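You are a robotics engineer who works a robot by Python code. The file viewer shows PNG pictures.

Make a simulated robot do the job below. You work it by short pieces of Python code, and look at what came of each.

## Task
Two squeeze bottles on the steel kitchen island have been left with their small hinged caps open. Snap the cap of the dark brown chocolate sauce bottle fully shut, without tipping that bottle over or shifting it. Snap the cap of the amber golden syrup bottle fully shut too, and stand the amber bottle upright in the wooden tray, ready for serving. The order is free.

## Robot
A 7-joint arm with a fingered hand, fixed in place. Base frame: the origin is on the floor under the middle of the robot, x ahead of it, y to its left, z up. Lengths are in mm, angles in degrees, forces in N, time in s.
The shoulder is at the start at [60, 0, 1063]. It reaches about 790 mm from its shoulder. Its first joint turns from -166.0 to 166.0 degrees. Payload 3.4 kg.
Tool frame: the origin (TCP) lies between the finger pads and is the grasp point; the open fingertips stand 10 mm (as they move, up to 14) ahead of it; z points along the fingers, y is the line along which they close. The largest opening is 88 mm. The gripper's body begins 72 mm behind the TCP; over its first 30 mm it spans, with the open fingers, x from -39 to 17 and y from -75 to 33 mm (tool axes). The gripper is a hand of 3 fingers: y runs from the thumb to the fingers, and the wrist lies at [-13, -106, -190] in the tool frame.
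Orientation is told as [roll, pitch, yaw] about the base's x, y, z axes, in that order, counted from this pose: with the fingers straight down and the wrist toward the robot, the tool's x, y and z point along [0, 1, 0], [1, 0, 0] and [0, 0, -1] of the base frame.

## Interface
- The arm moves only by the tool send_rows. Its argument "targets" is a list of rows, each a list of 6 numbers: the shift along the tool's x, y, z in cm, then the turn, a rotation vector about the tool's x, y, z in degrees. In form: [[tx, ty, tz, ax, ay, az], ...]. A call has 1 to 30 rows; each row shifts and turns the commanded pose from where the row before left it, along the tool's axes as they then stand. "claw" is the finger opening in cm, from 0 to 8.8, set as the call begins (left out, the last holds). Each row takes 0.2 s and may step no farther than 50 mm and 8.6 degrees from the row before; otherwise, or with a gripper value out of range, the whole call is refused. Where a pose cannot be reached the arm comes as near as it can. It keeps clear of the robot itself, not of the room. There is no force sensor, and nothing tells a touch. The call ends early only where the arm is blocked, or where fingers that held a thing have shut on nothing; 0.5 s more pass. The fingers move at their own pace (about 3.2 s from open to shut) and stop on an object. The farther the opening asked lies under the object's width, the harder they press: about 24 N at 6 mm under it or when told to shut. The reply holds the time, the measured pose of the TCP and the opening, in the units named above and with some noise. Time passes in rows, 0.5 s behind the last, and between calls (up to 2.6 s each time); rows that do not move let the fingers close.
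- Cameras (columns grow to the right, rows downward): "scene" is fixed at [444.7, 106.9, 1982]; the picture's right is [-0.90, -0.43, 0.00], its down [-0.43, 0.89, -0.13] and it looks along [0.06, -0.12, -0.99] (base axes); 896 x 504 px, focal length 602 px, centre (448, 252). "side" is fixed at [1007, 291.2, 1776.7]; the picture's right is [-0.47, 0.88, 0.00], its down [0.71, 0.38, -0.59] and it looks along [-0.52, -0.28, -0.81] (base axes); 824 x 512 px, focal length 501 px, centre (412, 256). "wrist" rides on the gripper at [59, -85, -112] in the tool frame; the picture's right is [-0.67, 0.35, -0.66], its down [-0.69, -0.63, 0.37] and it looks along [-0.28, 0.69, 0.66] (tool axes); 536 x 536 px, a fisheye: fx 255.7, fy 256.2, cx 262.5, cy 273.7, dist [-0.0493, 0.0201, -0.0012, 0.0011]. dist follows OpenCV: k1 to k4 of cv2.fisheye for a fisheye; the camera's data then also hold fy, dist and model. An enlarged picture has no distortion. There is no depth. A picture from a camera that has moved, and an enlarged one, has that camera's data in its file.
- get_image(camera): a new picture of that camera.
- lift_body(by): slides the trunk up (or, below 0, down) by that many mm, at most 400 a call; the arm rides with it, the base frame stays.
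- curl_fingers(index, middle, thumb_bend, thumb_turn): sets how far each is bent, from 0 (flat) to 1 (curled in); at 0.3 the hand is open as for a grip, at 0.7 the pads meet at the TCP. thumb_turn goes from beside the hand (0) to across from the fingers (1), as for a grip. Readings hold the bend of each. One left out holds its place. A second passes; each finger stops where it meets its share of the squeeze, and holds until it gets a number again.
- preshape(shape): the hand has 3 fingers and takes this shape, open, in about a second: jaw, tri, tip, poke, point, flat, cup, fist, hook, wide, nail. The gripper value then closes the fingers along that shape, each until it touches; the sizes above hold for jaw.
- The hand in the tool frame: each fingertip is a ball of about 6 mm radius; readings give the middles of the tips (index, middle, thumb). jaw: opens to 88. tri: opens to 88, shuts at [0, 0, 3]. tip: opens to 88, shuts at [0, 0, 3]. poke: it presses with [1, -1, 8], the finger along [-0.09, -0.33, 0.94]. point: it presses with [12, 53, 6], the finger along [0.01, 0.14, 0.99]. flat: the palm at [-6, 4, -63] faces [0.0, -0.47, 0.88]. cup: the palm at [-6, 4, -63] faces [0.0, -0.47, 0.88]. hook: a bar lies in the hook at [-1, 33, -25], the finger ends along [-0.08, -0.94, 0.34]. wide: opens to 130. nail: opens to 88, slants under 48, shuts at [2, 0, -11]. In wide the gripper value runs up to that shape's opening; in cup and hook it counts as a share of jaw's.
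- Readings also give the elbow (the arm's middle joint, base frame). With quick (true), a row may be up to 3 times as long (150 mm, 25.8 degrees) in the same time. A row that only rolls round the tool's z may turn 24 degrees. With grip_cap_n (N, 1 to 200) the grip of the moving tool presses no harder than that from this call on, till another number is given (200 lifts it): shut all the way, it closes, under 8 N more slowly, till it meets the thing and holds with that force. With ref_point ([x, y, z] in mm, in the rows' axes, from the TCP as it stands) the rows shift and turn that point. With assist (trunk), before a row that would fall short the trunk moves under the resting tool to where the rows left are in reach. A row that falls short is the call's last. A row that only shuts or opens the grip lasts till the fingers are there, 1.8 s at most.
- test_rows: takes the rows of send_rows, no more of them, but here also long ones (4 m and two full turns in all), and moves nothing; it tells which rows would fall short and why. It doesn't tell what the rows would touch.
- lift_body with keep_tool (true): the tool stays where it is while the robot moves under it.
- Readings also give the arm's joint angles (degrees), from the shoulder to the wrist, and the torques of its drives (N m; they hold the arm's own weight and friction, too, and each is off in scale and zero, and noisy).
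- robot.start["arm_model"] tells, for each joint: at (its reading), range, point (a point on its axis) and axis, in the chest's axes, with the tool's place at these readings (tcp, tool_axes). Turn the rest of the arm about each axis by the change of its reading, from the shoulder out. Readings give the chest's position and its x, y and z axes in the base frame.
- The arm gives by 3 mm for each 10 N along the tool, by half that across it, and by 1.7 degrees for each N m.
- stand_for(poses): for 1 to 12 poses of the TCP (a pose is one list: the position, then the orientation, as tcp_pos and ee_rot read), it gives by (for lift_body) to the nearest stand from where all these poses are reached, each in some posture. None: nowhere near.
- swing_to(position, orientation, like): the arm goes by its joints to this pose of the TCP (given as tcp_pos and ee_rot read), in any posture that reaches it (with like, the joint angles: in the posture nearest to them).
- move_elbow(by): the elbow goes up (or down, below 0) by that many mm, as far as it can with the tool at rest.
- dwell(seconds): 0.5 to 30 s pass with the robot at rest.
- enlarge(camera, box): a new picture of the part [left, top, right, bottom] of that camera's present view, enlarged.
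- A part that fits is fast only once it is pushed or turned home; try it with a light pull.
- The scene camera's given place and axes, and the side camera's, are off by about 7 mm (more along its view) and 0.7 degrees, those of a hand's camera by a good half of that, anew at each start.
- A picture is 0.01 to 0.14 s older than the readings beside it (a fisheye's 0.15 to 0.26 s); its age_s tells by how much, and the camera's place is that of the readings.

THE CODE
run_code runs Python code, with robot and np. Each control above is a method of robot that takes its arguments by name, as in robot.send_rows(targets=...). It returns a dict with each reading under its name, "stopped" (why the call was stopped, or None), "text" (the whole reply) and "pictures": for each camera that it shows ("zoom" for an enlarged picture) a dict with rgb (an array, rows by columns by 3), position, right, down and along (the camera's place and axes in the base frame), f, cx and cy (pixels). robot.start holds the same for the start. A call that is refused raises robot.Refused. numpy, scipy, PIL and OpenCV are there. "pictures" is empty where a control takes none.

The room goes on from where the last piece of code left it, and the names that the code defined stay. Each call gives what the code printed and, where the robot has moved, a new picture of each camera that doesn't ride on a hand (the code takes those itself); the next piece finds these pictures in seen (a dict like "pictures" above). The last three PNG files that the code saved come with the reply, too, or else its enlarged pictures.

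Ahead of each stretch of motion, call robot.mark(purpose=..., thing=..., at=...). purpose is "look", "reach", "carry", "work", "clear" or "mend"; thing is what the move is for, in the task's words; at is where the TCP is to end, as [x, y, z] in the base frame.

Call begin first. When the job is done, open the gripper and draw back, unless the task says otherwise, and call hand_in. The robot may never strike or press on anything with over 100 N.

Request:
begin()

```text
The code runs in /workdir/runs/start0.
t: 0.0
tcp_pos: [367.5, -283.9, 1255.8]
ee_rot: [0.1, -0.1, 0.0]
opening: 87.6
shape: jaw
bend: [0.3, 0.3, 0.3, 0.97]
fingertips: [[5.6, 49.4, 2.7], [-8.7, 49.8, 3.2], [0.3, -50.0, 1.5]]
joint angles: [69.6, 9.6, 17.1, 62.3, 26.2, 85.2, -50.1]
joint torques: [-0.68, -6.81, 0.67, -4.74, 0.32, -0.21, -0.02]
elbow: [95.7, -70.2, 1314.1]
trunk travel left (down, up): [-536.0, 54.0]
chest position: [-0.5, -0.8, 1062.6]
chest axes: [[1.0, 0.0004, 0.0006], [-0.0004, 1.0, -0.0001], [-0.0006, 0.0001, 1.0]]
at 0 s; pictures: scene, side
```

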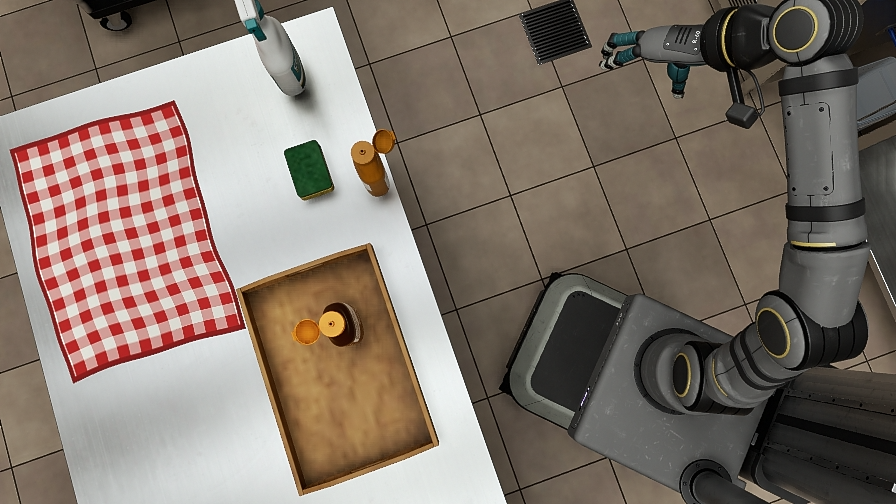

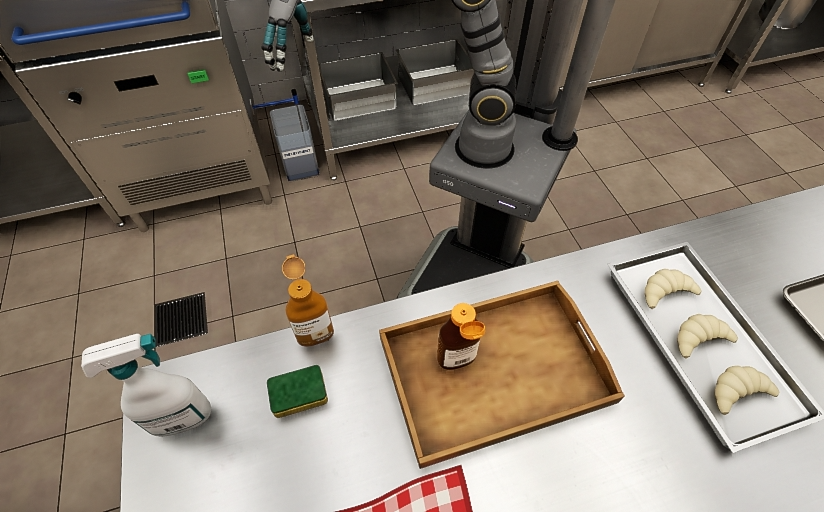

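```python
import numpy as np
from PIL import Image
s=robot.start
print({k:(v if k not in('pictures','text') else None) for k,v in s.items()})
for c,p in s['pictures'].items():
    print(c,{k:v for k,v in p.items() if k!='rgb'})
Z={}
Z['sc_a']=robot.enlarge(camera='scene',box=[325,115,425,215])['pictures']['zoom']
Z['sc_b']=robot.enlarge(camera='scene',box=[280,280,380,370])['pictures']['zoom']
Z['sd_a']=robot.enlarge(camera='side',box=[255,245,365,355])['pictures']['zoom']
Z['sd_b']=robot.enlarge(camera='side',box=[415,290,505,380])['pictures']['zoom']
for k,p in Z.items():
    print(k,p['rgb'].shape,{a:v for a,v in p.items() if a!='rgb'})
    Image.fromarray(p['rgb']).save(k+'.png')
```

```text
{'stopped': None, 'text': None, 't': 0.0, 'tcp_pos': [367.5, -283.9, 1255.8], 'ee_rot': [0.1, -0.1, 0.0], 'opening': 87.6, 'shape': 'jaw', 'bend': [0.3, 0.3, 0.3, 0.97], 'fingertips': [[5.6, 49.4, 2.7], [-8.7, 49.8, 3.2], [0.3, -50.0, 1.5]], 'joint angles': [69.6, 9.6, 17.1, 62.3, 26.2, 85.2, -50.1], 'joint torques': [-0.68, -6.81, 0.67, -4.74, 0.32, -0.21, -0.02], 'elbow': [95.7, -70.2, 1314.1], 'trunk travel left (down, up)': [-536.0, 54.0], 'chest position': [-0.5, -0.8, 1062.6], 'chest axes': [[1.0, 0.0004, 0.0006], [-0.0004, 1.0, -0.0001], [-0.0006, 0.0001, 1.0]], 'pictures': None, 'arm_model': {'at': [69.63, 9.63, 17.12, 62.26, 26.16, 85.15, -50.06], 'range': [[-164.0, 164.0], [-84.0, 118.0], [-147.0, 147.0], [2.0, 147.0], [-164.0, 164.0], [-115.0, 115.0], [-172.0, 172.0]], 'point': [[60.5, -0.1, -153.2], [60.6, -0.1, 0.3], [65.2, -12.3, 77.3], [96.6, -67.7, 251.5], [144.6, -135.9, 315.5], [263.3, -297.3, 382.5], [305.4, -297.3, 326.5]], 'axis': [[-0.0006, 0.0001, -1.0], [0.9375, 0.348, -0.0005], [0.0588, -0.1569, 0.9859], [0.7949, 0.6048, 0.0488], [0.5618, -0.7641, 0.3171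], [0.6125, 0.6418, 0.4613], [0.6015, 0.0002, -0.7989]], 'slides': [False, False, False, False, False, False, False], 'tcp': [369.1, -284.6, 192.6], 'tool_axes': [[0.0001, 1.0, 0.0003], [1.0, -0.0001, -0.0004], [-0.0004, 0.0003, -1.0]]}}
scene {'position': array([ 444.7,  106.9, 1982. ]), 'right': array([-0.9013, -0.4332,  0.    ]), 'down': array([-0.4295,  0.8936, -0.1305]), 'along': array([ 0.0565, -0.1176, -0.9914]), 'f': 602.3, 'cx': 448.0, 'cy': 252.0, 'age_s': 0.116}
wrist {'position': array([ 282.6, -225.8, 1366.5]), 'right': array([ 0.3477, -0.6699,  0.6559]), 'down': array([-0.6297, -0.6852, -0.3661]), 'along': array([ 0.6947, -0.2857, -0.66  ]), 'f': 255.7, 'cx': 262.5, 'cy': 273.7, 'fy': 256.2, 'dist': array([-0.0493,  0.0201, -0.0012,  0.0011]), 'model': 'fisheye', 'age_s': 0.212}
side {'position': array([1007. ,  291.2, 1776.7]), 'right': array([-0.4685,  0.8835,  0.    ]), 'down': array([ 0.7114,  0.3772, -0.5929]), 'along': array([-0.5239, -0.2778, -0.8052]), 'f': 500.7, 'cx': 412.0, 'cy': 256.0, 'age_s': 0.107}
sc_a (504, 896, 3) {'position': array([ 444.7,  106.9, 1982. ]), 'right': array([-0.9013, -0.4332,  0.    ]), 'down': array([-0.4295,  0.8936, -0.1305]), 'along': array([ 0.0565, -0.1176, -0.9914]), 'f': 3035.6, 'cx': 815.9, 'cy': 690.5, 'age_s': 0.121}
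sc_b (504, 896, 3) {'position': array([ 444.7,  106.9, 1982. ]), 'right': array([-0.9013, -0.4332,  0.    ]), 'down': array([-0.4295,  0.8936, -0.1305]), 'along': array([ 0.0565, -0.1176, -0.9914]), 'f': 3372.9, 'cx': 1108.8, 'cy': -156.8, 'age_s': 0.104}
sd_a (512, 824, 3) {'position': array([1007. ,  291.2, 1776.7]), 'right': array([-0.4685,  0.8835,  0.    ]), 'down': array([ 0.7114,  0.3772, -0.5929]), 'along': array([-0.5239, -0.2778, -0.8052]), 'f': 2330.7, 'cx': 886.8, 'cy': 51.2, 'age_s': 0.105}
sd_b (512, 824, 3) {'position': array([1007. ,  291.2, 1776.7]), 'right': array([-0.4685,  0.8835,  0.    ]), 'down': array([ 0.7114,  0.3772, -0.5929]), 'along': array([-0.5239, -0.2778, -0.8052]), 'f': 2848.7, 'cx': 138.9, 'cy': -193.4, 'age_s': 0.105}
at 6 s; pictures: sc_b.png, sd_a.png, sd_b.png
```

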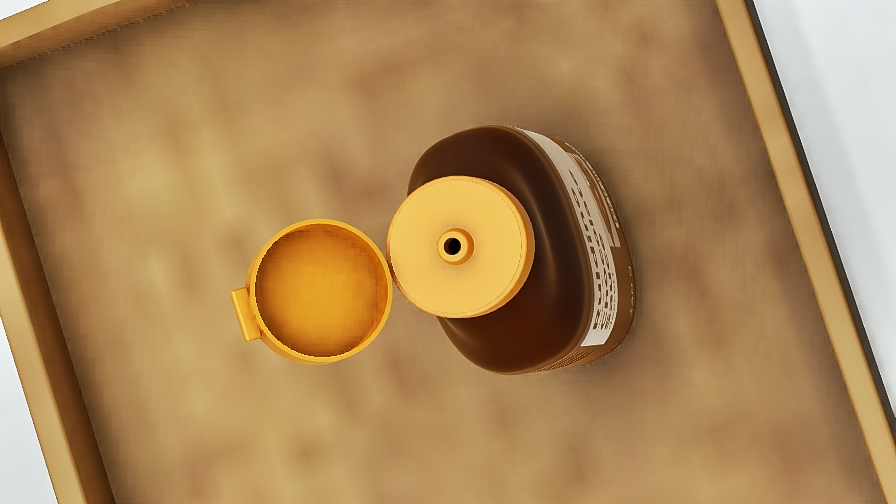

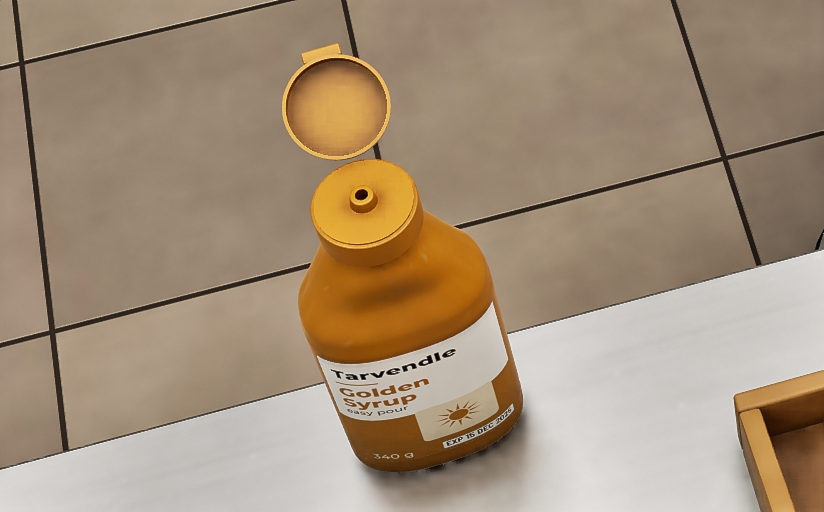

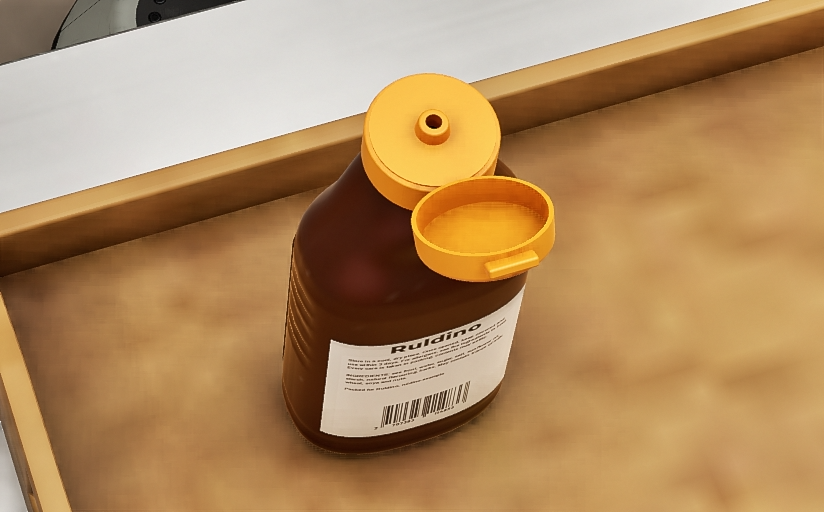

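View /workdir/runs/start0/sc_a.png

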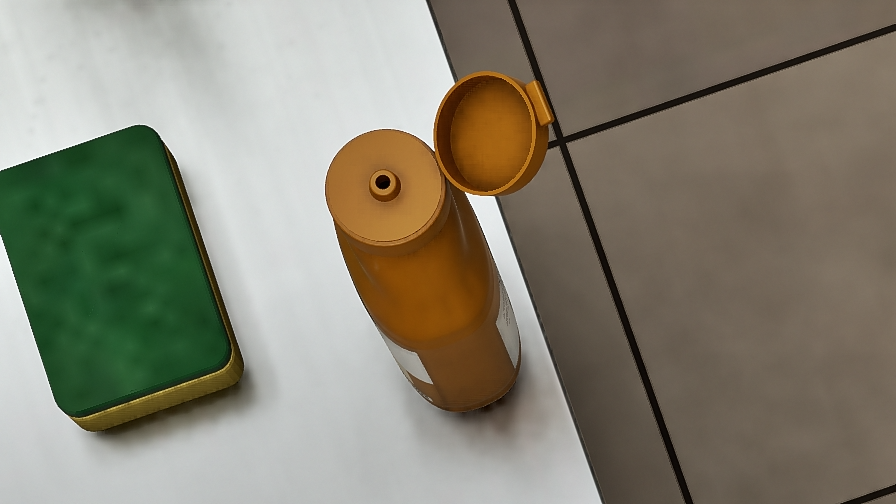

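```python
w=robot.get_image(camera='wrist')['pictures']['wrist']
Image.fromarray(w['rgb']).resize((1072,1072),Image.LANCZOS).save('w0.png')
Z['sc_h']=robot.enlarge(camera='scene',box=[585,0,785,135])['pictures']['zoom']
Z['sd_h']=robot.enlarge(camera='side',box=[235,0,345,90])['pictures']['zoom']
for k in['sc_h','sd_h']: Image.fromarray(Z[k]['rgb']).save(k+'.png')
```

```text
at 11 s; pictures: w0.png, sc_h.png, sd_h.png
```

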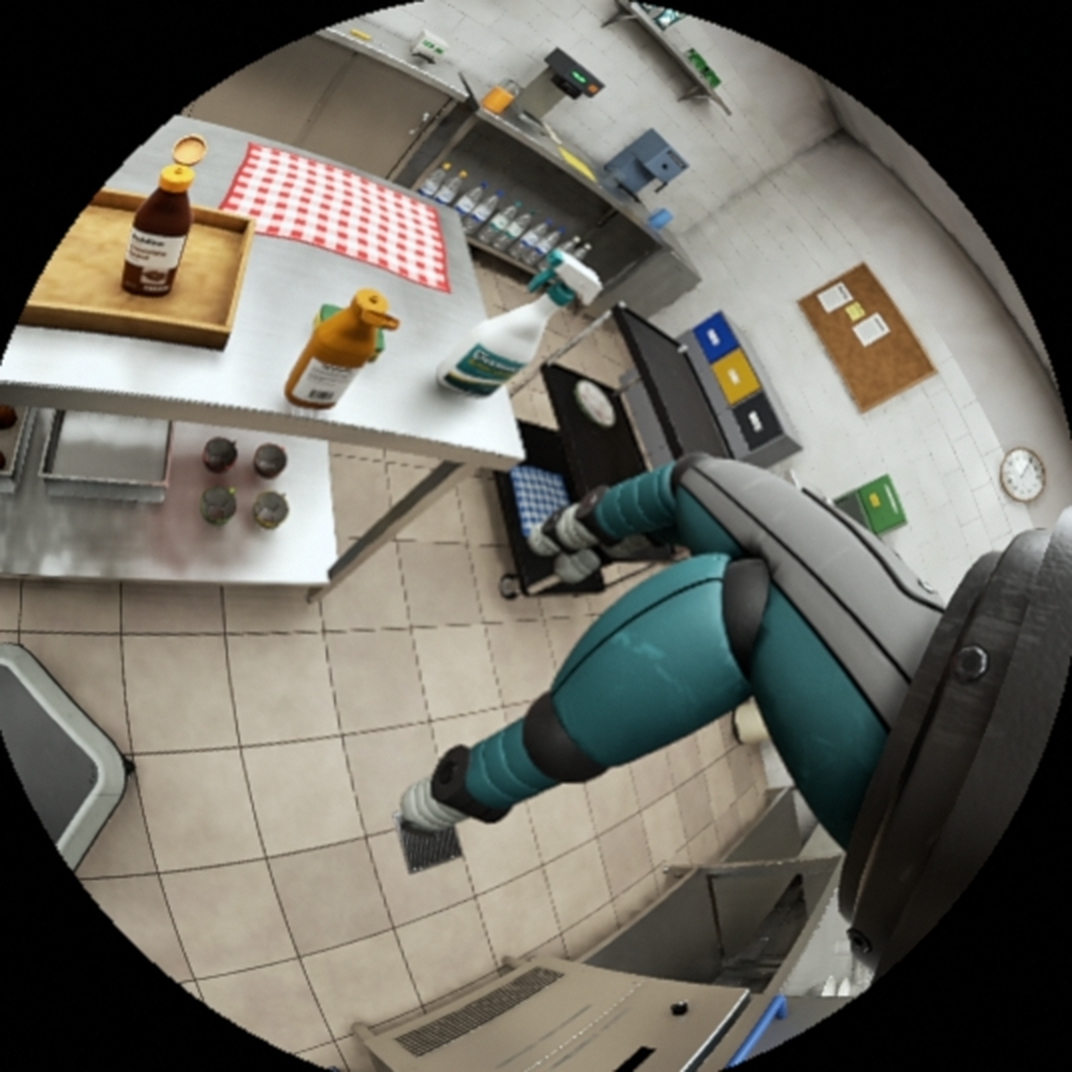

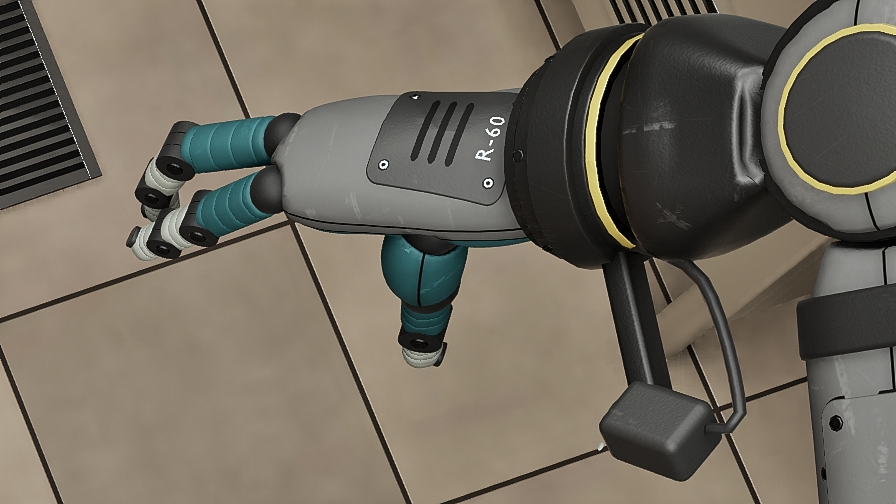

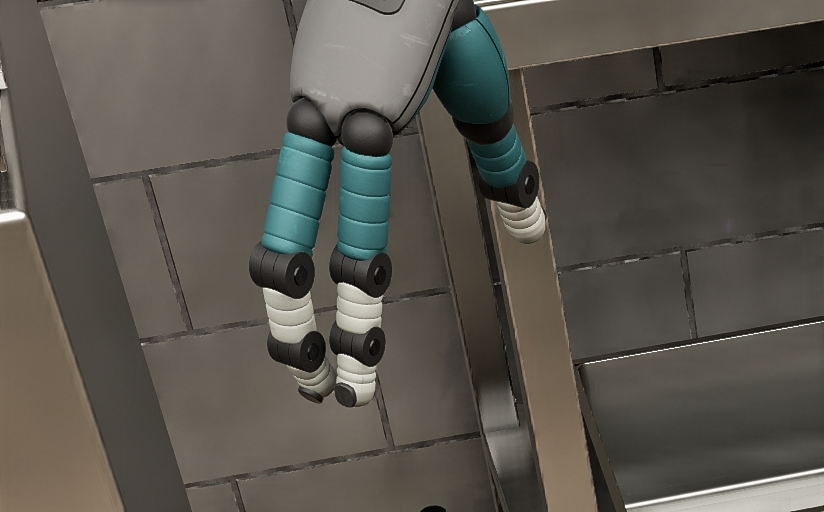

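```python
Z['w_a']=robot.enlarge(camera='wrist',box=[130,135,210,215])['pictures']['zoom']
Z['w_b']=robot.enlarge(camera='wrist',box=[40,60,130,155])['pictures']['zoom']
for k in['w_a','w_b']:
    p=Z[k];Image.fromarray(p['rgb']).save(k+'.png');print(k,p['rgb'].shape,{a:v for a,v in p.items() if a!='rgb'})
def ray(p,u,v):
    d=p['along']+p['right']*(u-p['cx'])/p['f']+p['down']*(v-p['cy'])/p.get('fy',p['f'])
    return np.array(p['position'],float),d/np.linalg.norm(d)
def tri(*rs):
    A=np.zeros((3,3));b=np.zeros(3)
    for o,d in rs:
        M=np.eye(3)-np.outer(d,d);A+=M;b+=M@o
    x=np.linalg.solve(A,b)
    return x.round(1),[round(float(np.linalg.norm(np.cross(x-o,d))),1) for o,d in rs]
def proj(p,X):
    d=np.array(X,float)-p['position'];z=d@p['along']
    return np.stack([p['cx']+p['f']*(d@p['right'])/z,p['cy']+p.get('fy',p['f'])*(d@p['down'])/z],-1)
def onz(r,z):
    o,d=r;return (o+d*(z-o[2])/d[2]).round(1)
print('A nozzle',tri(ray(Z['sc_a'],383,182),ray(Z['sd_a'],361,194)))
print('B nozzle',tri(ray(Z['sc_b'],452,246),ray(Z['sd_b'],433.5,121.5)))
print('A lid ctr',tri(ray(Z['sc_a'],485,133),ray(Z['sd_a'],336.5,107)))
print('B lid ctr',tri(ray(Z['sc_b'],320,288),ray(Z['sd_b'],483,217)))
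print('A tab',tri(ray(Z['sc_a'],541,102),ray(Z['sd_a'],320,50)))
print('B tab',tri(ray(Z['sc_b'],239,316),ray(Z['sd_b'],513,263)))
S=s['pictures']['scene'];D=s['pictures']['side']
for n,a,b in[('tray1',(371,243),(380,329)),('tray2',(238,289),(418,461)),('tray3',(439,443),(558,281)),('tray4',(301,495),(624,396)),('table corner',(333,7),(124,367))]:
    print(n,tri(ray(S,*a),ray(D,*b)))
```

```text
w_a (536, 536, 3) {'position': array([ 282.6, -225.9, 1366.5]), 'right': array([ 0.3475, -0.6701,  0.6559]), 'down': array([-0.6299, -0.685 , -0.3661]), 'along': array([ 0.6946, -0.286 , -0.66  ]), 'f': 1170.8, 'cx': 782.3, 'cy': 814.0, 'age_s': 0.194}
w_b (536, 536, 3) {'position': array([ 282.6, -225.9, 1366.5]), 'right': array([ 0.3474, -0.6701,  0.6559]), 'down': array([-0.63  , -0.6849, -0.3661]), 'along': array([ 0.6946, -0.286 , -0.6601]), 'f': 340.8, 'cx': 730.7, 'cy': 730.7, 'age_s': 0.221}
A nozzle (array([ 689.2,  -90.2, 1064.5]), [2.8, 2.8])
B nozzle (array([ 607.8,  173.7, 1072.4]), [0.5, 0.5])
A lid ctr (array([ 665.7, -116.2, 1072.4]), [2.8, 2.8])
B lid ctr (array([ 633. ,  198.8, 1079.2]), [1.0, 1.0])
A tab (array([ 652.4, -130.4, 1082.6]), [3.3, 3.3])
B tab (array([ 646.9,  213.1, 1088.7]), [0.6, 0.6])
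tray1 (array([634.9,  25.7, 927. ]), [0.7, 0.7])
tray2 (array([811.5, 199.9, 918.4]), [1.1, 1.1])
tray3 (array([376.4, 286. , 932.4]), [4.1, 4.1])
tray4 (array([548.7, 464.4, 923.8]), [4.0, 4.0])
table corner (array([ 913.9, -358.5,  900.5]), [6.6, 6.6])
at 15 s; pictures: w_a.png, w_b.png
```

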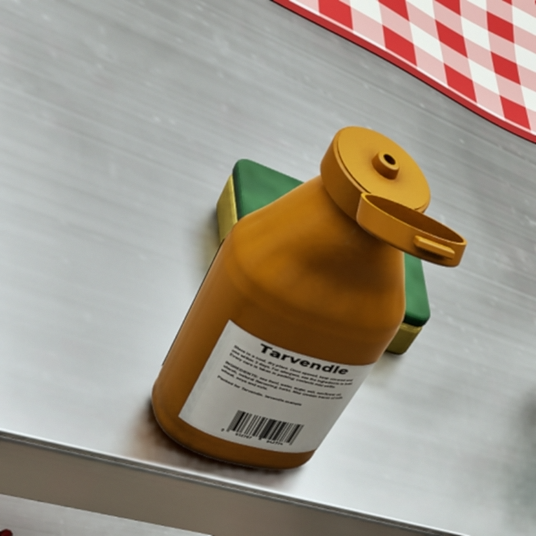

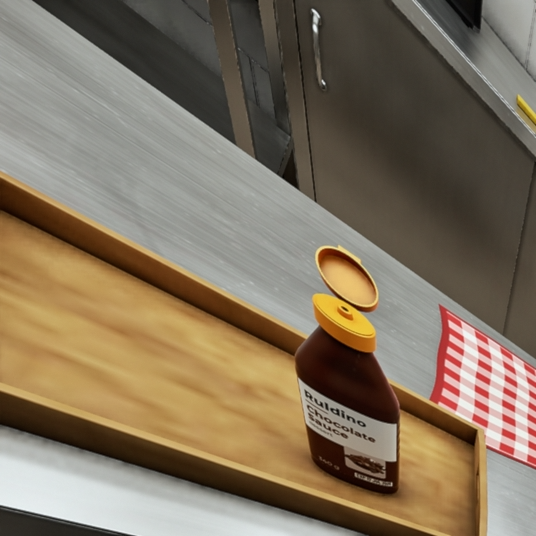

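```python
def zoom(k,cam,box,save=True):
    Z[k]=robot.enlarge(camera=cam,box=box)['pictures']['zoom']
    if save: Image.fromarray(Z[k]['rgb']).save(k+'.png')
    return Z[k]
zoom('sc_a2','scene',[345,122,401,170])
zoom('sd_a2','side',[272,250,322,306])
zoom('w_a2','wrist',[172,140,204,170])
zoom('sc_b2','scene',[286,305,352,352],False)
zoom('sd_b2','side',[444,298,492,345],False)
zoom('w_b2','wrist',[74,64,110,100],False)
```

```text
at 23 s; pictures: sc_a2.png, sd_a2.png, w_a2.png
```

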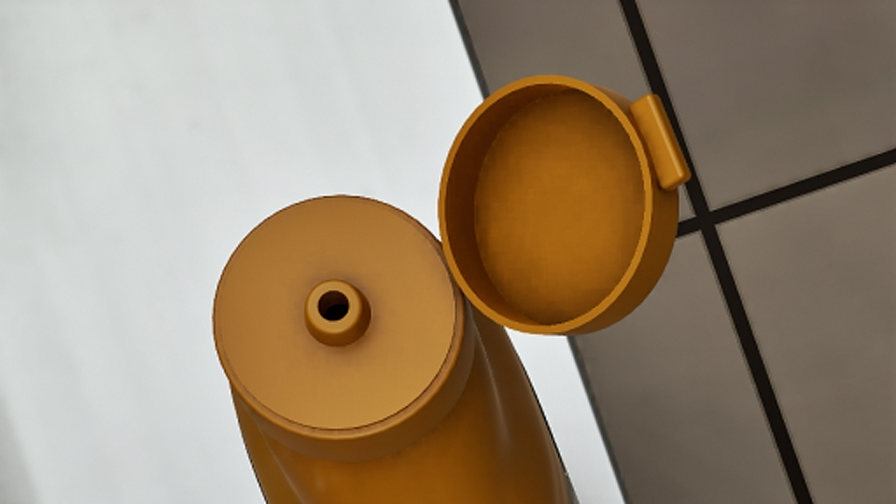

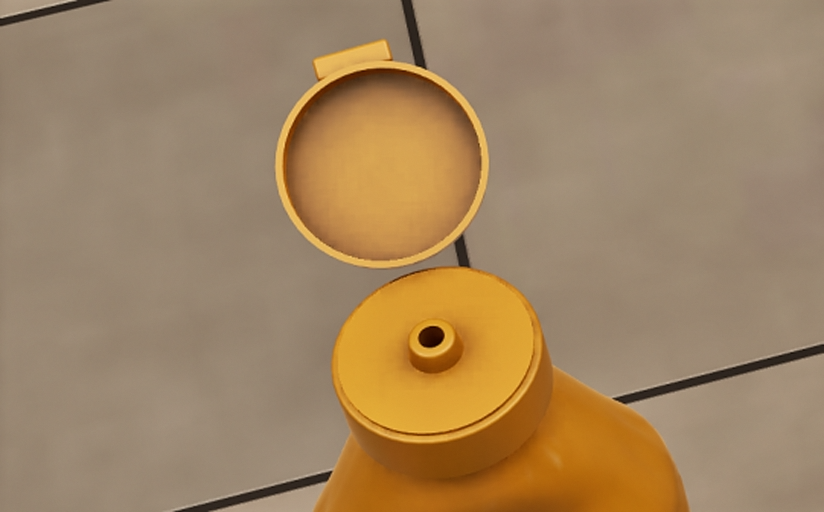

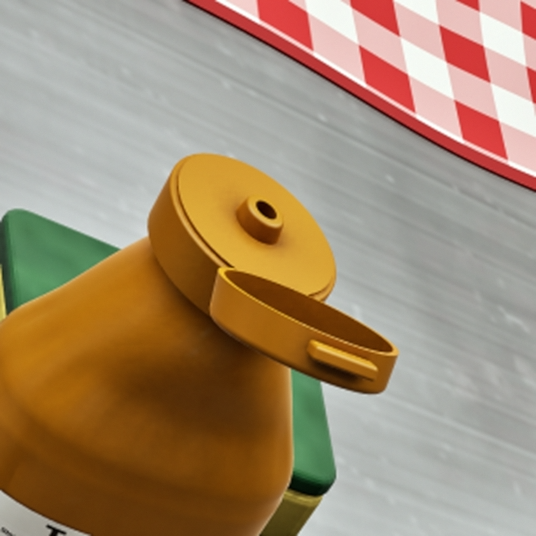

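```python
for k in['sc_b2','sd_b2','w_b2']: Image.fromarray(Z[k]['rgb']).save(k+'.png')
for k in Z: print(k,Z[k]['f'],Z[k]['cx'],Z[k]['cy'])
```

```text
sc_a 3035.6 815.9 690.5
sc_b 3372.9 1108.8 -156.8
sd_a 2330.7 886.8 51.2
sd_b 2848.7 138.9 -193.4
sc_h 2248.6 -436.8 940.8
sd_h 2848.7 1106.0 1456.4
w_a 1170.8 782.3 814.0
w_b 340.8 730.7 730.7
sc_a2 6324.2 1235.5 1365.0
sd_a2 4578.2 1463.4 54.9
w_a2 1999.6 936.8 1327.7
sc_b2 6458.7 1831.3 -568.3
sd_b2 5454.9 -198.0 -457.5
w_b2 425.1 911.4 911.4
at 23 s; pictures: sc_b2.png, sd_b2.png, w_b2.png
```

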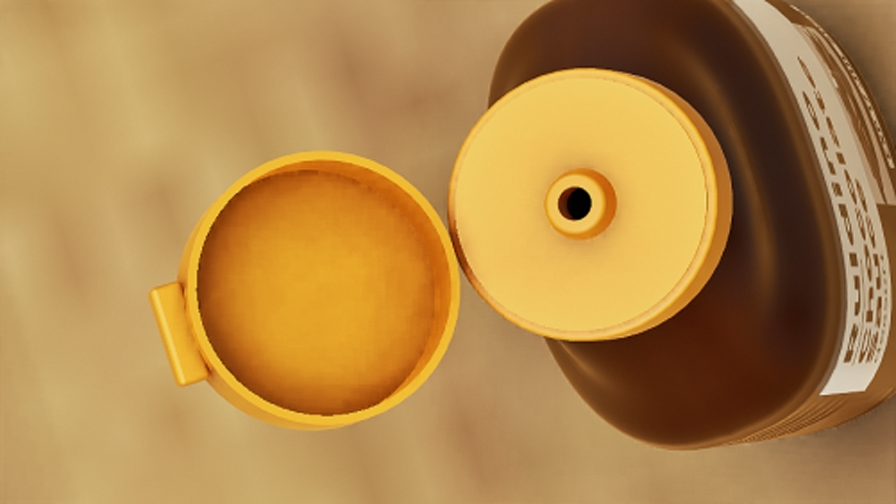

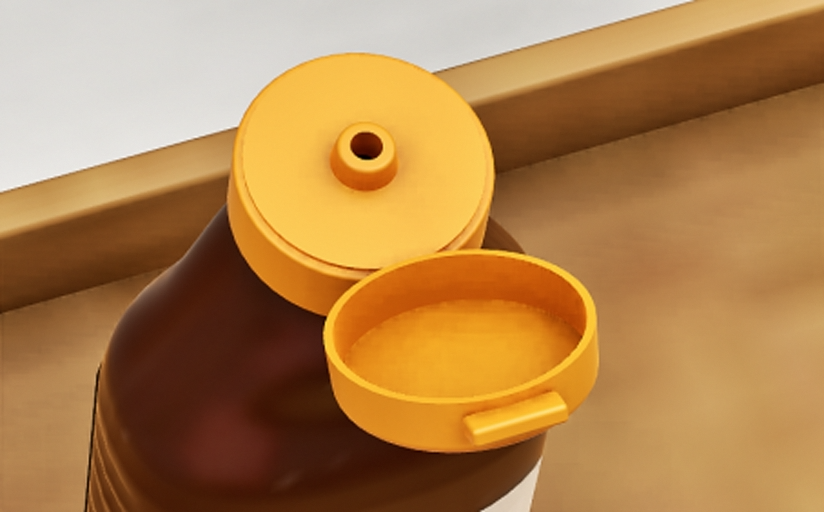

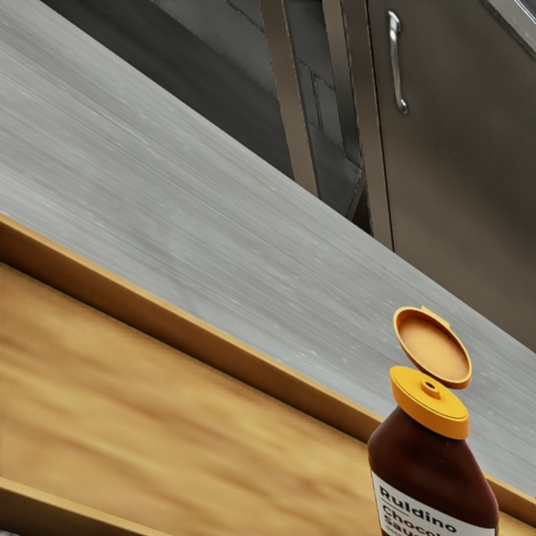

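```python
zoom('sc_dr','scene',[480,0,660,101])
zoom('sd_dr','side',[110,265,260,358])
zoom('w_dr','wrist',[170,380,250,460])
```

```text
at 28 s; pictures: sc_dr.png, sd_dr.png, w_dr.png
```

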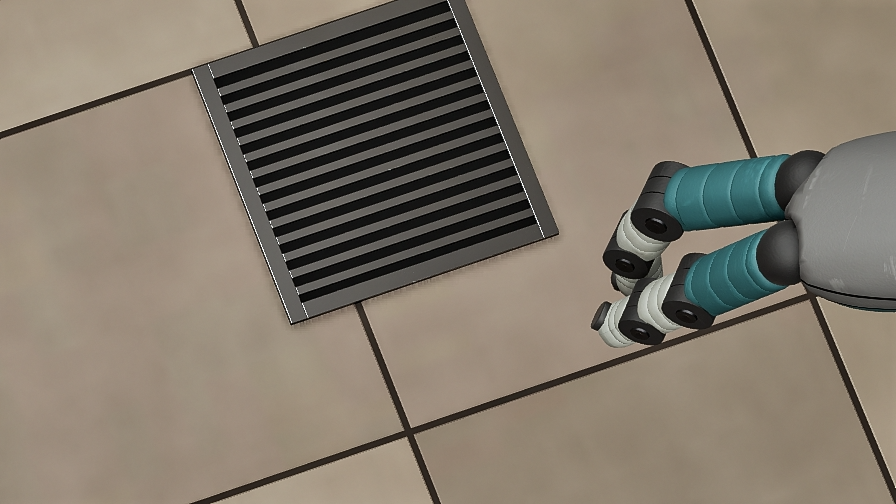

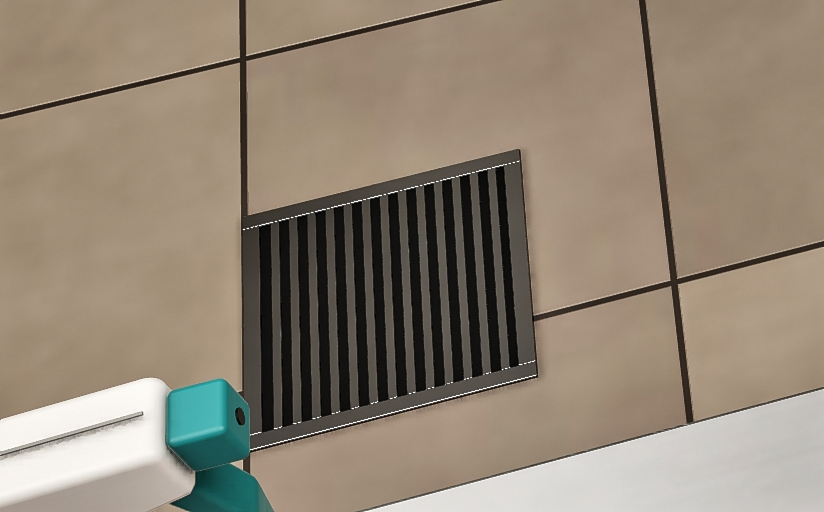

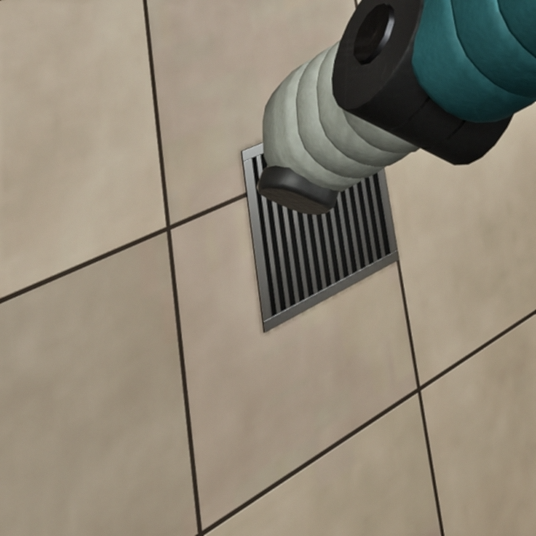

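```python
zoom('sc_t','scene',[215,230,395,335])
zoom('sd_t','side',[330,315,490,485])
zoom('w_t','wrist',[90,90,170,185])
```

```text
at 32 s; pictures: sc_t.png, sd_t.png, w_t.png
```

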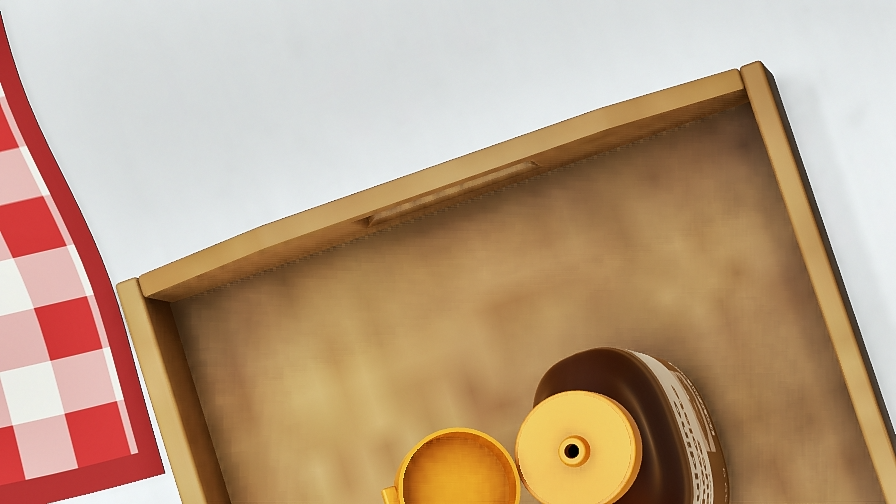

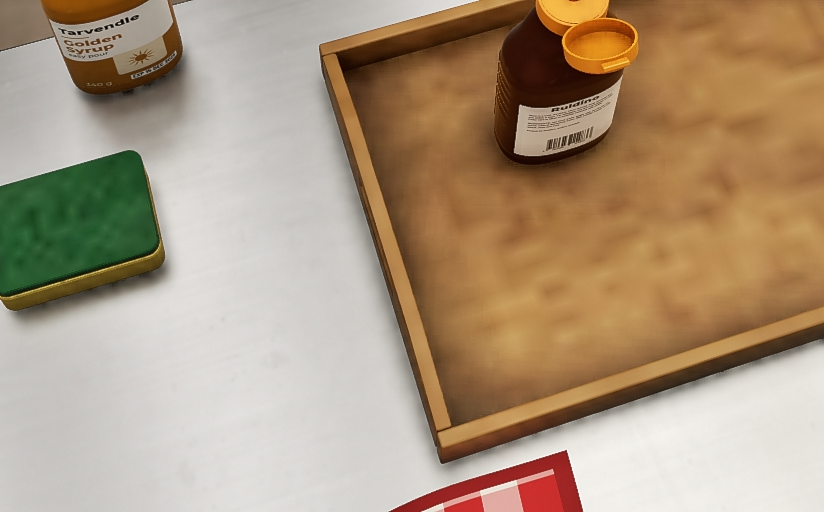

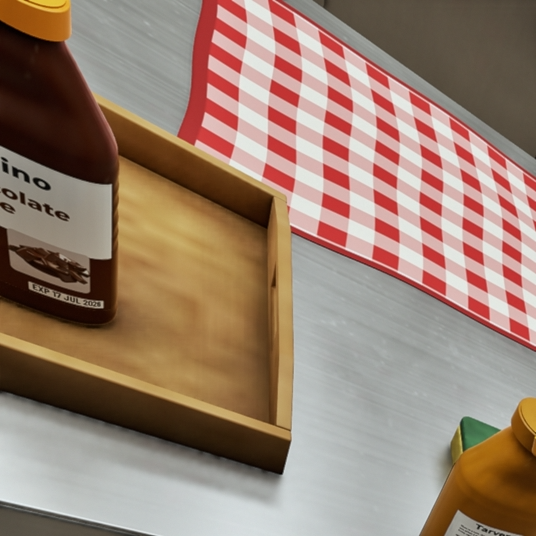

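```python
zoom('sc_t2','scene',[280,403,460,504])
zoom('sd_t2','side',[500,270,680,410])
zoom('w_f','wrist',[240,230,340,320])
```

```text
at 35 s; pictures: sc_t2.png, sd_t2.png, w_f.png
```

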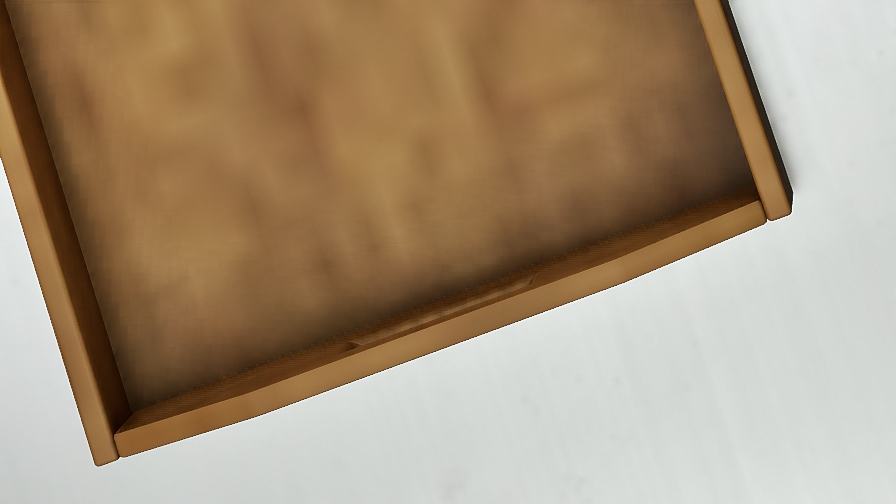

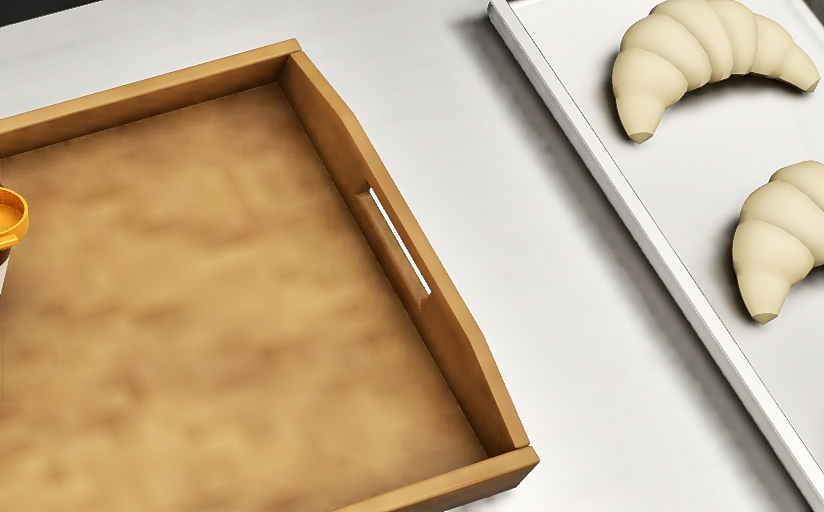

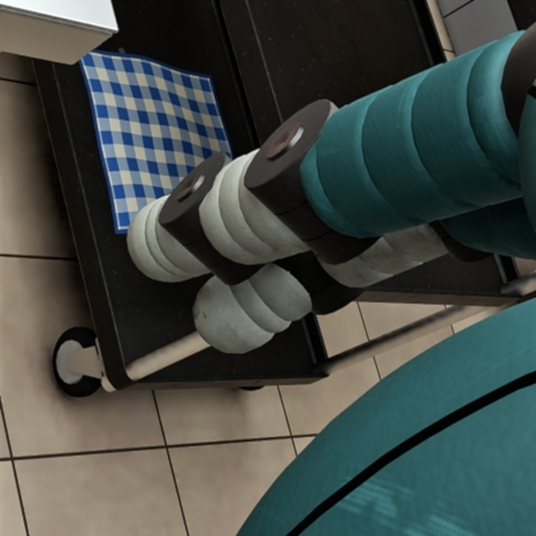

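```python
from scipy.spatial.transform import Rotation as Rot
from scipy.optimize import least_squares
R0=np.array([[0,1,0],[1,0,0],[0,0,-1.]]).T
def Rof(e): return Rot.from_euler('xyz',e,degrees=True).as_matrix()@R0
def eof(R): return Rot.from_matrix(R@R0.T).as_euler('xyz',degrees=True)
def camof(k): return {'sc':0,'sd':1,'w':2}[k.split('_')[0]]
obs={
'nA':[('sc_a2',333.5,305.5),('sd_a2',431,336.5),('w_a2',266,210)],
'nB':[('sc_b2',574.5,203.5),('sd_b2',366.5,145.5),('w_b2',431,386)],
't1':[('sc_t',740,68),('sd_t',321,55),('w_t',291,431)],
't2':[('sc_t',138,278),('sd_t',436,432),('w_t',287,204)],
't3':[('sc_t2',767,220),('sd_t2',301,51)],
't4':[('sc_t2',119,458),('sd_t2',529,445)],
'cl':[('sc_t',164,473),('sd_t',567,450)],
'f1':[('sc_dr',409,432),('sd_dr',674,282),('w_dr',169,229)],
'f3':[('sd_dr',243,59),('w_dr',419,390)],
'd1':[('sc_dr',291,324),('sd_dr',537,376),('w_dr',241,150)],
'd2':[('sc_dr',559,234),('sd_dr',520,150),('w_dr',264,332)],
'idx':[('sc_dr',615,330),('sd_h',357,387),('w_f',160,247)],
'thb':[('sd_h',524,222),('sc_h',424,350),('w_dr',305,155)],
'mid':[('sd_h',317,381),('w_f',230,318)],
}
P0=np.array(s['tcp_pos']);Rs=Rof(s['ee_rot'])
known={'idx':P0+Rs@np.array(s['fingertips'][0]),'mid':P0+Rs@np.array(s['fingertips'][1]),'thb':P0+Rs@np.array(s['fingertips'][2])}
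def corr(p,c):
    M=np.stack([p['right'],p['down'],p['along']],1)
    M2=M@Rot.from_rotvec(np.radians(c[3:6])).as_matrix()
    q=dict(p);q['position']=p['position']+M@c[:3];q['right'],q['down'],q['along']=M2.T
    return q
def BA(obs,known,verbose=True):
    names=list(obs)
    X0=np.array([tri(*[ray(Z[k],u,v) for k,u,v in obs[n]])[0] if len(obs[n])>1 else known[n] for n in names])
    def res(x):
        C=x[:18].reshape(3,6);X=dict(zip(names,x[18:].reshape(-1,3)));r=[]
        for n in names:
            for k,u,v in obs[n]:
                p=corr(Z[k],C[camof(k)]);o,d=ray(p,u,v);e=X[n]-o;L=np.linalg.norm(e)
                sig=0.0005*L+(1.2 if n in known else 0)+(0.0005*L if camof(k)==2 else 0)
                r+=list(np.cross(e,d)/sig)
            if n in known: r+=list((X[n]-known[n])/1.0)
        for n in['f1','f3']: r.append(X[n][2]/1.5)
        for n in['t2','t3','t4']: r.append((X[n][2]-X['t1'][2])/0.7)
        r+=list(C[0]/[4,4,7,.4,.4,.4])+list(C[1]/[4,4,7,.4,.4,.4])+list(C[2]/[2.4,2.4,4,.25,.25,.25])
        return np.array(r)
    o=least_squares(res,np.r_[np.zeros(18),X0.ravel()])
    cov=np.linalg.inv(o.jac.T@o.jac);sd=np.sqrt(np.diag(cov))
    C=o.x[:18].reshape(3,6)
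    if verbose:
        print('cost',o.cost*2,len(o.fun)-len(o.x));print(C.round(2))
        for i,n in enumerate(names): print(n,o.x[18+3*i:21+3*i].round(1),sd[18+3*i:21+3*i].round(1),known[n].round(1) if n in known else '')
    return C
CC=BA(obs,known)
def cam(k): return corr(Z[k],CC[camof(k)])
def R_(k,u,v): return ray(cam(k),u,v)
```

```text
cost 23.404322072673953 83
[[-5.47  1.06 -5.02  0.05 -0.26  0.25]
 [ 0.87  0.3   9.77 -0.32  0.09  0.31]
 [ 1.92 -3.78  4.97  0.38 -0.16  0.05]]
nA [ 695.1  -82.5 1072.9] [1.8 1.5 1.6] 
nB [ 616.3  177.8 1080.3] [1.9 2.1 1.8] 
t1 [650.3  36.9 937.8] [2.  1.9 2. ] 
t2 [813.9 200.1 937.6] [2.7 2.5 2.1] 
t3 [392.2 297.  937.7] [2.2 2.6 2.1] 
t4 [554.9 459.9 937.8] [2.7 3.3 2.2] 
cl [782.  263.6 904.9] [2.8 2.7 2.6] 
f1 [ 4.620e+02 -8.109e+02  1.000e-01] [3.4 3.7 1.5] 
f3 [  461.3 -1234.9    -0. ] [3.9 4.8 1.5] 
d1 [ 568.5 -844.8    4.9] [3.4 4.4 4.7] 
d2 [ 426.9 -986.5    2.5] [3.5 4.9 5. ] 
idx [ 416.8 -278.2 1253.2] [0.8 0.8 0.9] [ 416.9 -278.3 1253.2]
thb [ 316.7 -283.8 1254.1] [0.8 0.8 0.9] [ 317.5 -283.6 1254.2]
mid [ 417.3 -292.8 1252.6] [0.9 0.8 0.9] [ 417.3 -292.6 1252.7]
at 35 s; pictures: none, as the robot has not moved
```

```python
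import cv2
th=np.linspace(0,2*np.pi,721)
def circ(c,a,b,r): return np.array(c)+r*(np.outer(np.cos(th),a)+np.outer(np.sin(th),b))
ez=np.array([0,0,1.])
def capmodel(q):
    cx,cy,zt,R,phi,Rh,dzh,ang,h,hn=q
    u=np.array([np.cos(np.radians(phi)),np.sin(np.radians(phi)),0]);v=np.cross(ez,u)
    c=np.array([cx,cy,zt]);H=c+u*Rh+ez*dzh;a=np.radians(ang)
    e=-u*np.cos(a)+ez*np.sin(a);n=u*np.sin(a)+ez*np.cos(a)
    lc=H+e*Rh-n*dzh
    return dict(base=circ(c,u,v,R),rim=circ(lc,e,v,R),top=circ(lc+n*h,e,v,R),noz=(c+ez*hn)[None],H=H[None])
ptsA={'sc_a2':dict(base=[(213,320),(340,195),(250,232),(410,216),(338,441),(250,405),(420,410)],rim=[(439,210),(545,75),(652,200),(545,333),(470,117),(470,298),(620,108),(620,293)],top=[(679,215),(650,292)],noz=[(333.5,305.5)]),
'sd_a2':dict(base=[(333,365),(450,267),(541,340),(430,443),(370,293),(510,284)],rim=[(276,165),(383,61),(489,163),(383,268),(307,92),(458,237)],noz=[(431,336.5)]),
'w_a2':dict(base=[(200,153),(336,275),(290,190)],rim=[(219,270),(398,350),(310,298),(300,327)],top=[(290,368),(370,393),(230,337)],noz=[(266,210)])}
ptsB={'sc_b2':dict(base=[(448,205),(583,68),(718,205),(583,340),(487,110),(490,302)],rim=[(323,151),(460,285),(187,288),(323,424),(420,190),(420,384),(227,191)],top=[(178,280),(300,430)],noz=[(574.5,203.5)]),
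'sd_b2':dict(base=[(358,53),(494,175),(233,160),(270,85),(450,84),(340,278)],rim=[(324,335),(470,249),(597,315),(450,403),(370,275),(560,269),(550,380)],top=[(450,452),(360,425),(590,392)],noz=[(366.5,145.5)]),
'w_b2':dict(rim=[(393,317),(472,372),(406,307),(460,389)],noz=[(431,386)])}
def fitcap(pts,q0,free=None):
    q0=np.array(q0,float);free=list(range(10)) if free is None else free
    def res(x):
        q=q0.copy();q[free]=x;m=capmodel(q);r=[]
        for k,d in pts.items():
            p=cam(k);sc=np.linalg.norm(m['noz'][0]-p['position'])/p['f']
            for n,L in d.items():
                uv=proj(p,m[n])
                for pt in L:
                    if len(uv)==1: r+=list((uv[0]-pt)*sc)
                    else:
                        dd=np.linalg.norm(uv-pt,axis=1);i=dd.argmin();t=uv[(i+1)%720]-uv[i-1 if i else 719];t/=np.linalg.norm(t)
                        e=uv[i]-pt;r.append((e[0]*t[1]-e[1]*t[0])*sc)
        r.append((q[6])/3)
        return np.array(r)
    o=least_squares(res,q0[free],diff_step=None);q=q0.copy();q[free]=o.x
    print(q.round(1),'rms',np.sqrt(np.mean(o.fun**2)).round(2));return q
qA=fitcap(ptsA,[695,-82.5,1067,18.5,225,19,0,150,9,6])
qB=fitcap(ptsB,[616,178,1074,19,45,19.5,0,150,9,6])
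def overlay(k,curves,name=None,p=None):
    p=p or cam(k);im=p['rgb'].copy()
    for c in curves:
        uv=proj(p,c)
        if len(uv)==1: cv2.circle(im,tuple(int(round(a)) for a in uv[0]),3,(255,0,0),-1)
        else: cv2.polylines(im,[(uv*16).round().astype(np.int32)],False,(0,120,255),1,cv2.LINE_AA,4)
    if name: Image.fromarray(im).save(name)
    return im
def hcat(L):
    h=max(a.shape[0] for a in L);return np.hstack([np.pad(a,((0,h-a.shape[0]),(0,0),(0,0))) for a in L])
Image.fromarray(hcat([overlay(k,capmodel(qA).values())[:,a:b] for k,a,b in[('sc_a2',180,720),('sd_a2',230,620),('w_a2',100,450)]])).save('oA.png')
Image.fromarray(hcat([overlay(k,capmodel(qB).values())[:,a:b] for k,a,b in[('sc_b2',130,760),('sd_b2',200,620),('w_b2',330,536)]])).save('oB.png')
```

```text
[ 695.2  -82.3 1067.6   18.9  228.    19.1    1.6  150.3    8.1    5.3] rms 0.27
[6.1640e+02 1.7760e+02 1.0738e+03 1.9500e+01 4.5700e+01 1.9100e+01
 9.0000e-01 1.4590e+02 7.1000e+00 6.2000e+00] rms 0.71
at 35 s; pictures: oA.png, oB.png
```

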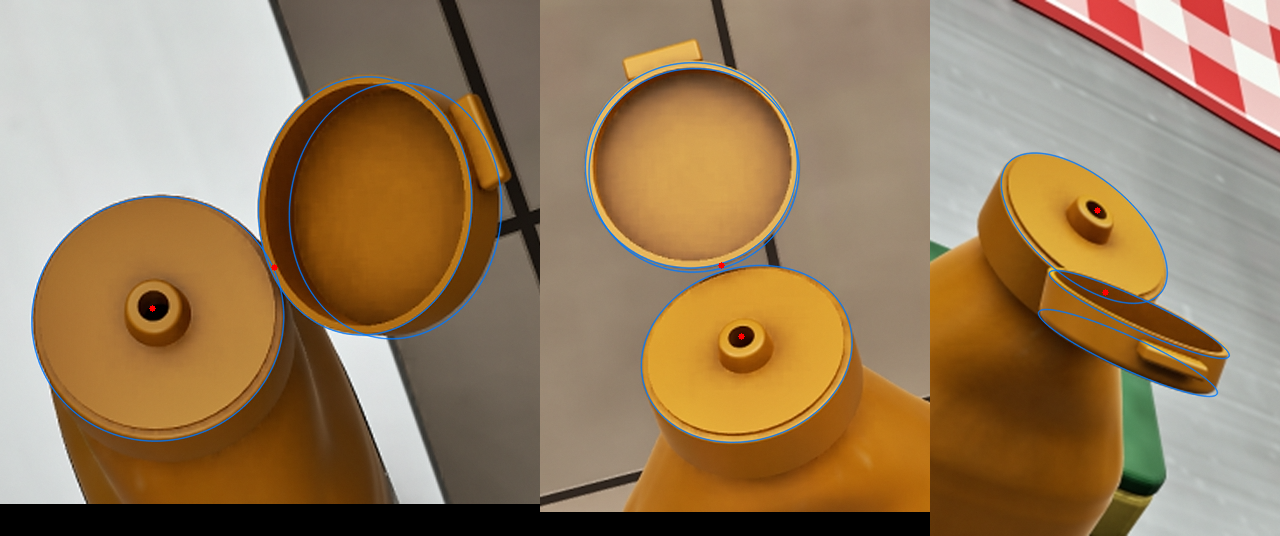

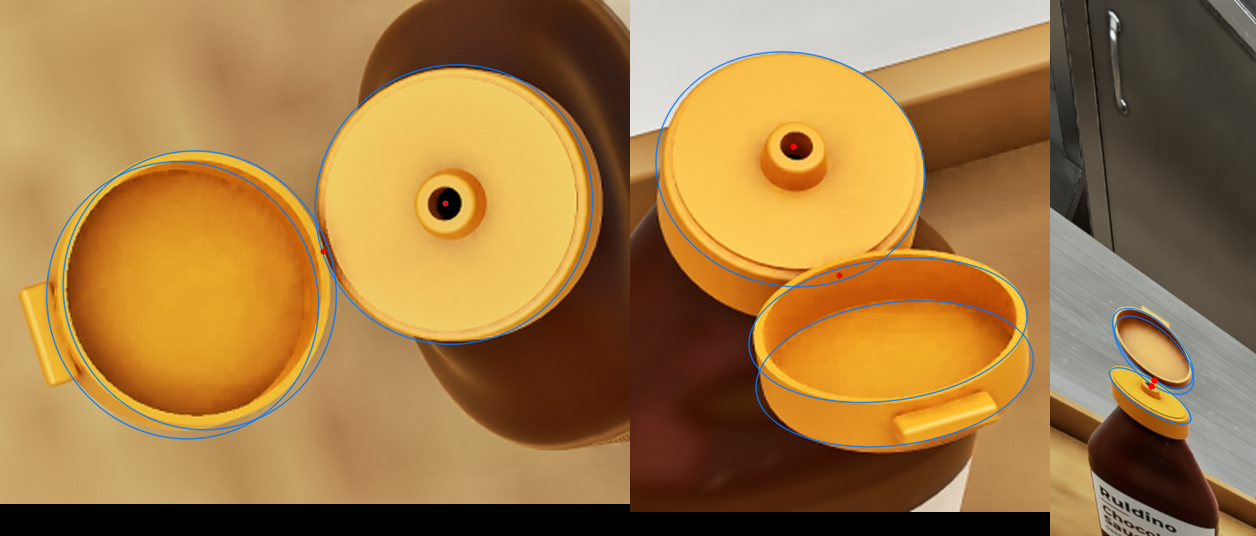

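```python
np.set_printoptions(suppress=True,linewidth=160)
ptsB['w_b2']=dict(noz=[(431,386)])
qB=fitcap(ptsB,[616,178,1074,19,45,19.5,0,150,9,6])
def body(q,z,a,b,n=3.0):
    phi=np.radians(q[4]);u=np.array([np.cos(phi),np.sin(phi),0]);v=np.cross(ez,u)
    c=np.sign(np.cos(th))*abs(np.cos(th))**(2/n);s_=np.sign(np.sin(th))*abs(np.sin(th))**(2/n)
    return np.array([q[0],q[1],z])+np.outer(c*b,u)+np.outer(s_*a,v)
def bod(q,z0): return [body(q,z0+3,36,22),body(q,z0+60,36,22),body(q,z0+112,36,22),body(q,q[2]-13,19,19,2)]
Image.fromarray(hcat([overlay(k,bod(qA,903))[:,a:b] for k,a,b in[('sc_a',280,600),('sd_a',260,560),('w_a',100,500)]])).save('oA.png')
Image.fromarray(hcat([overlay(k,bod(qB,910))[:,a:b] for k,a,b in[('sc_b',360,680),('sd_b',250,580),('w_b',250,450)]])).save('oB.png')
```

```text
[ 616.4  177.7 1074.7   18.9   45.2   19.     2.   150.7    7.4    5.3] rms 0.3
at 35 s; pictures: oA.png, oB.png
```

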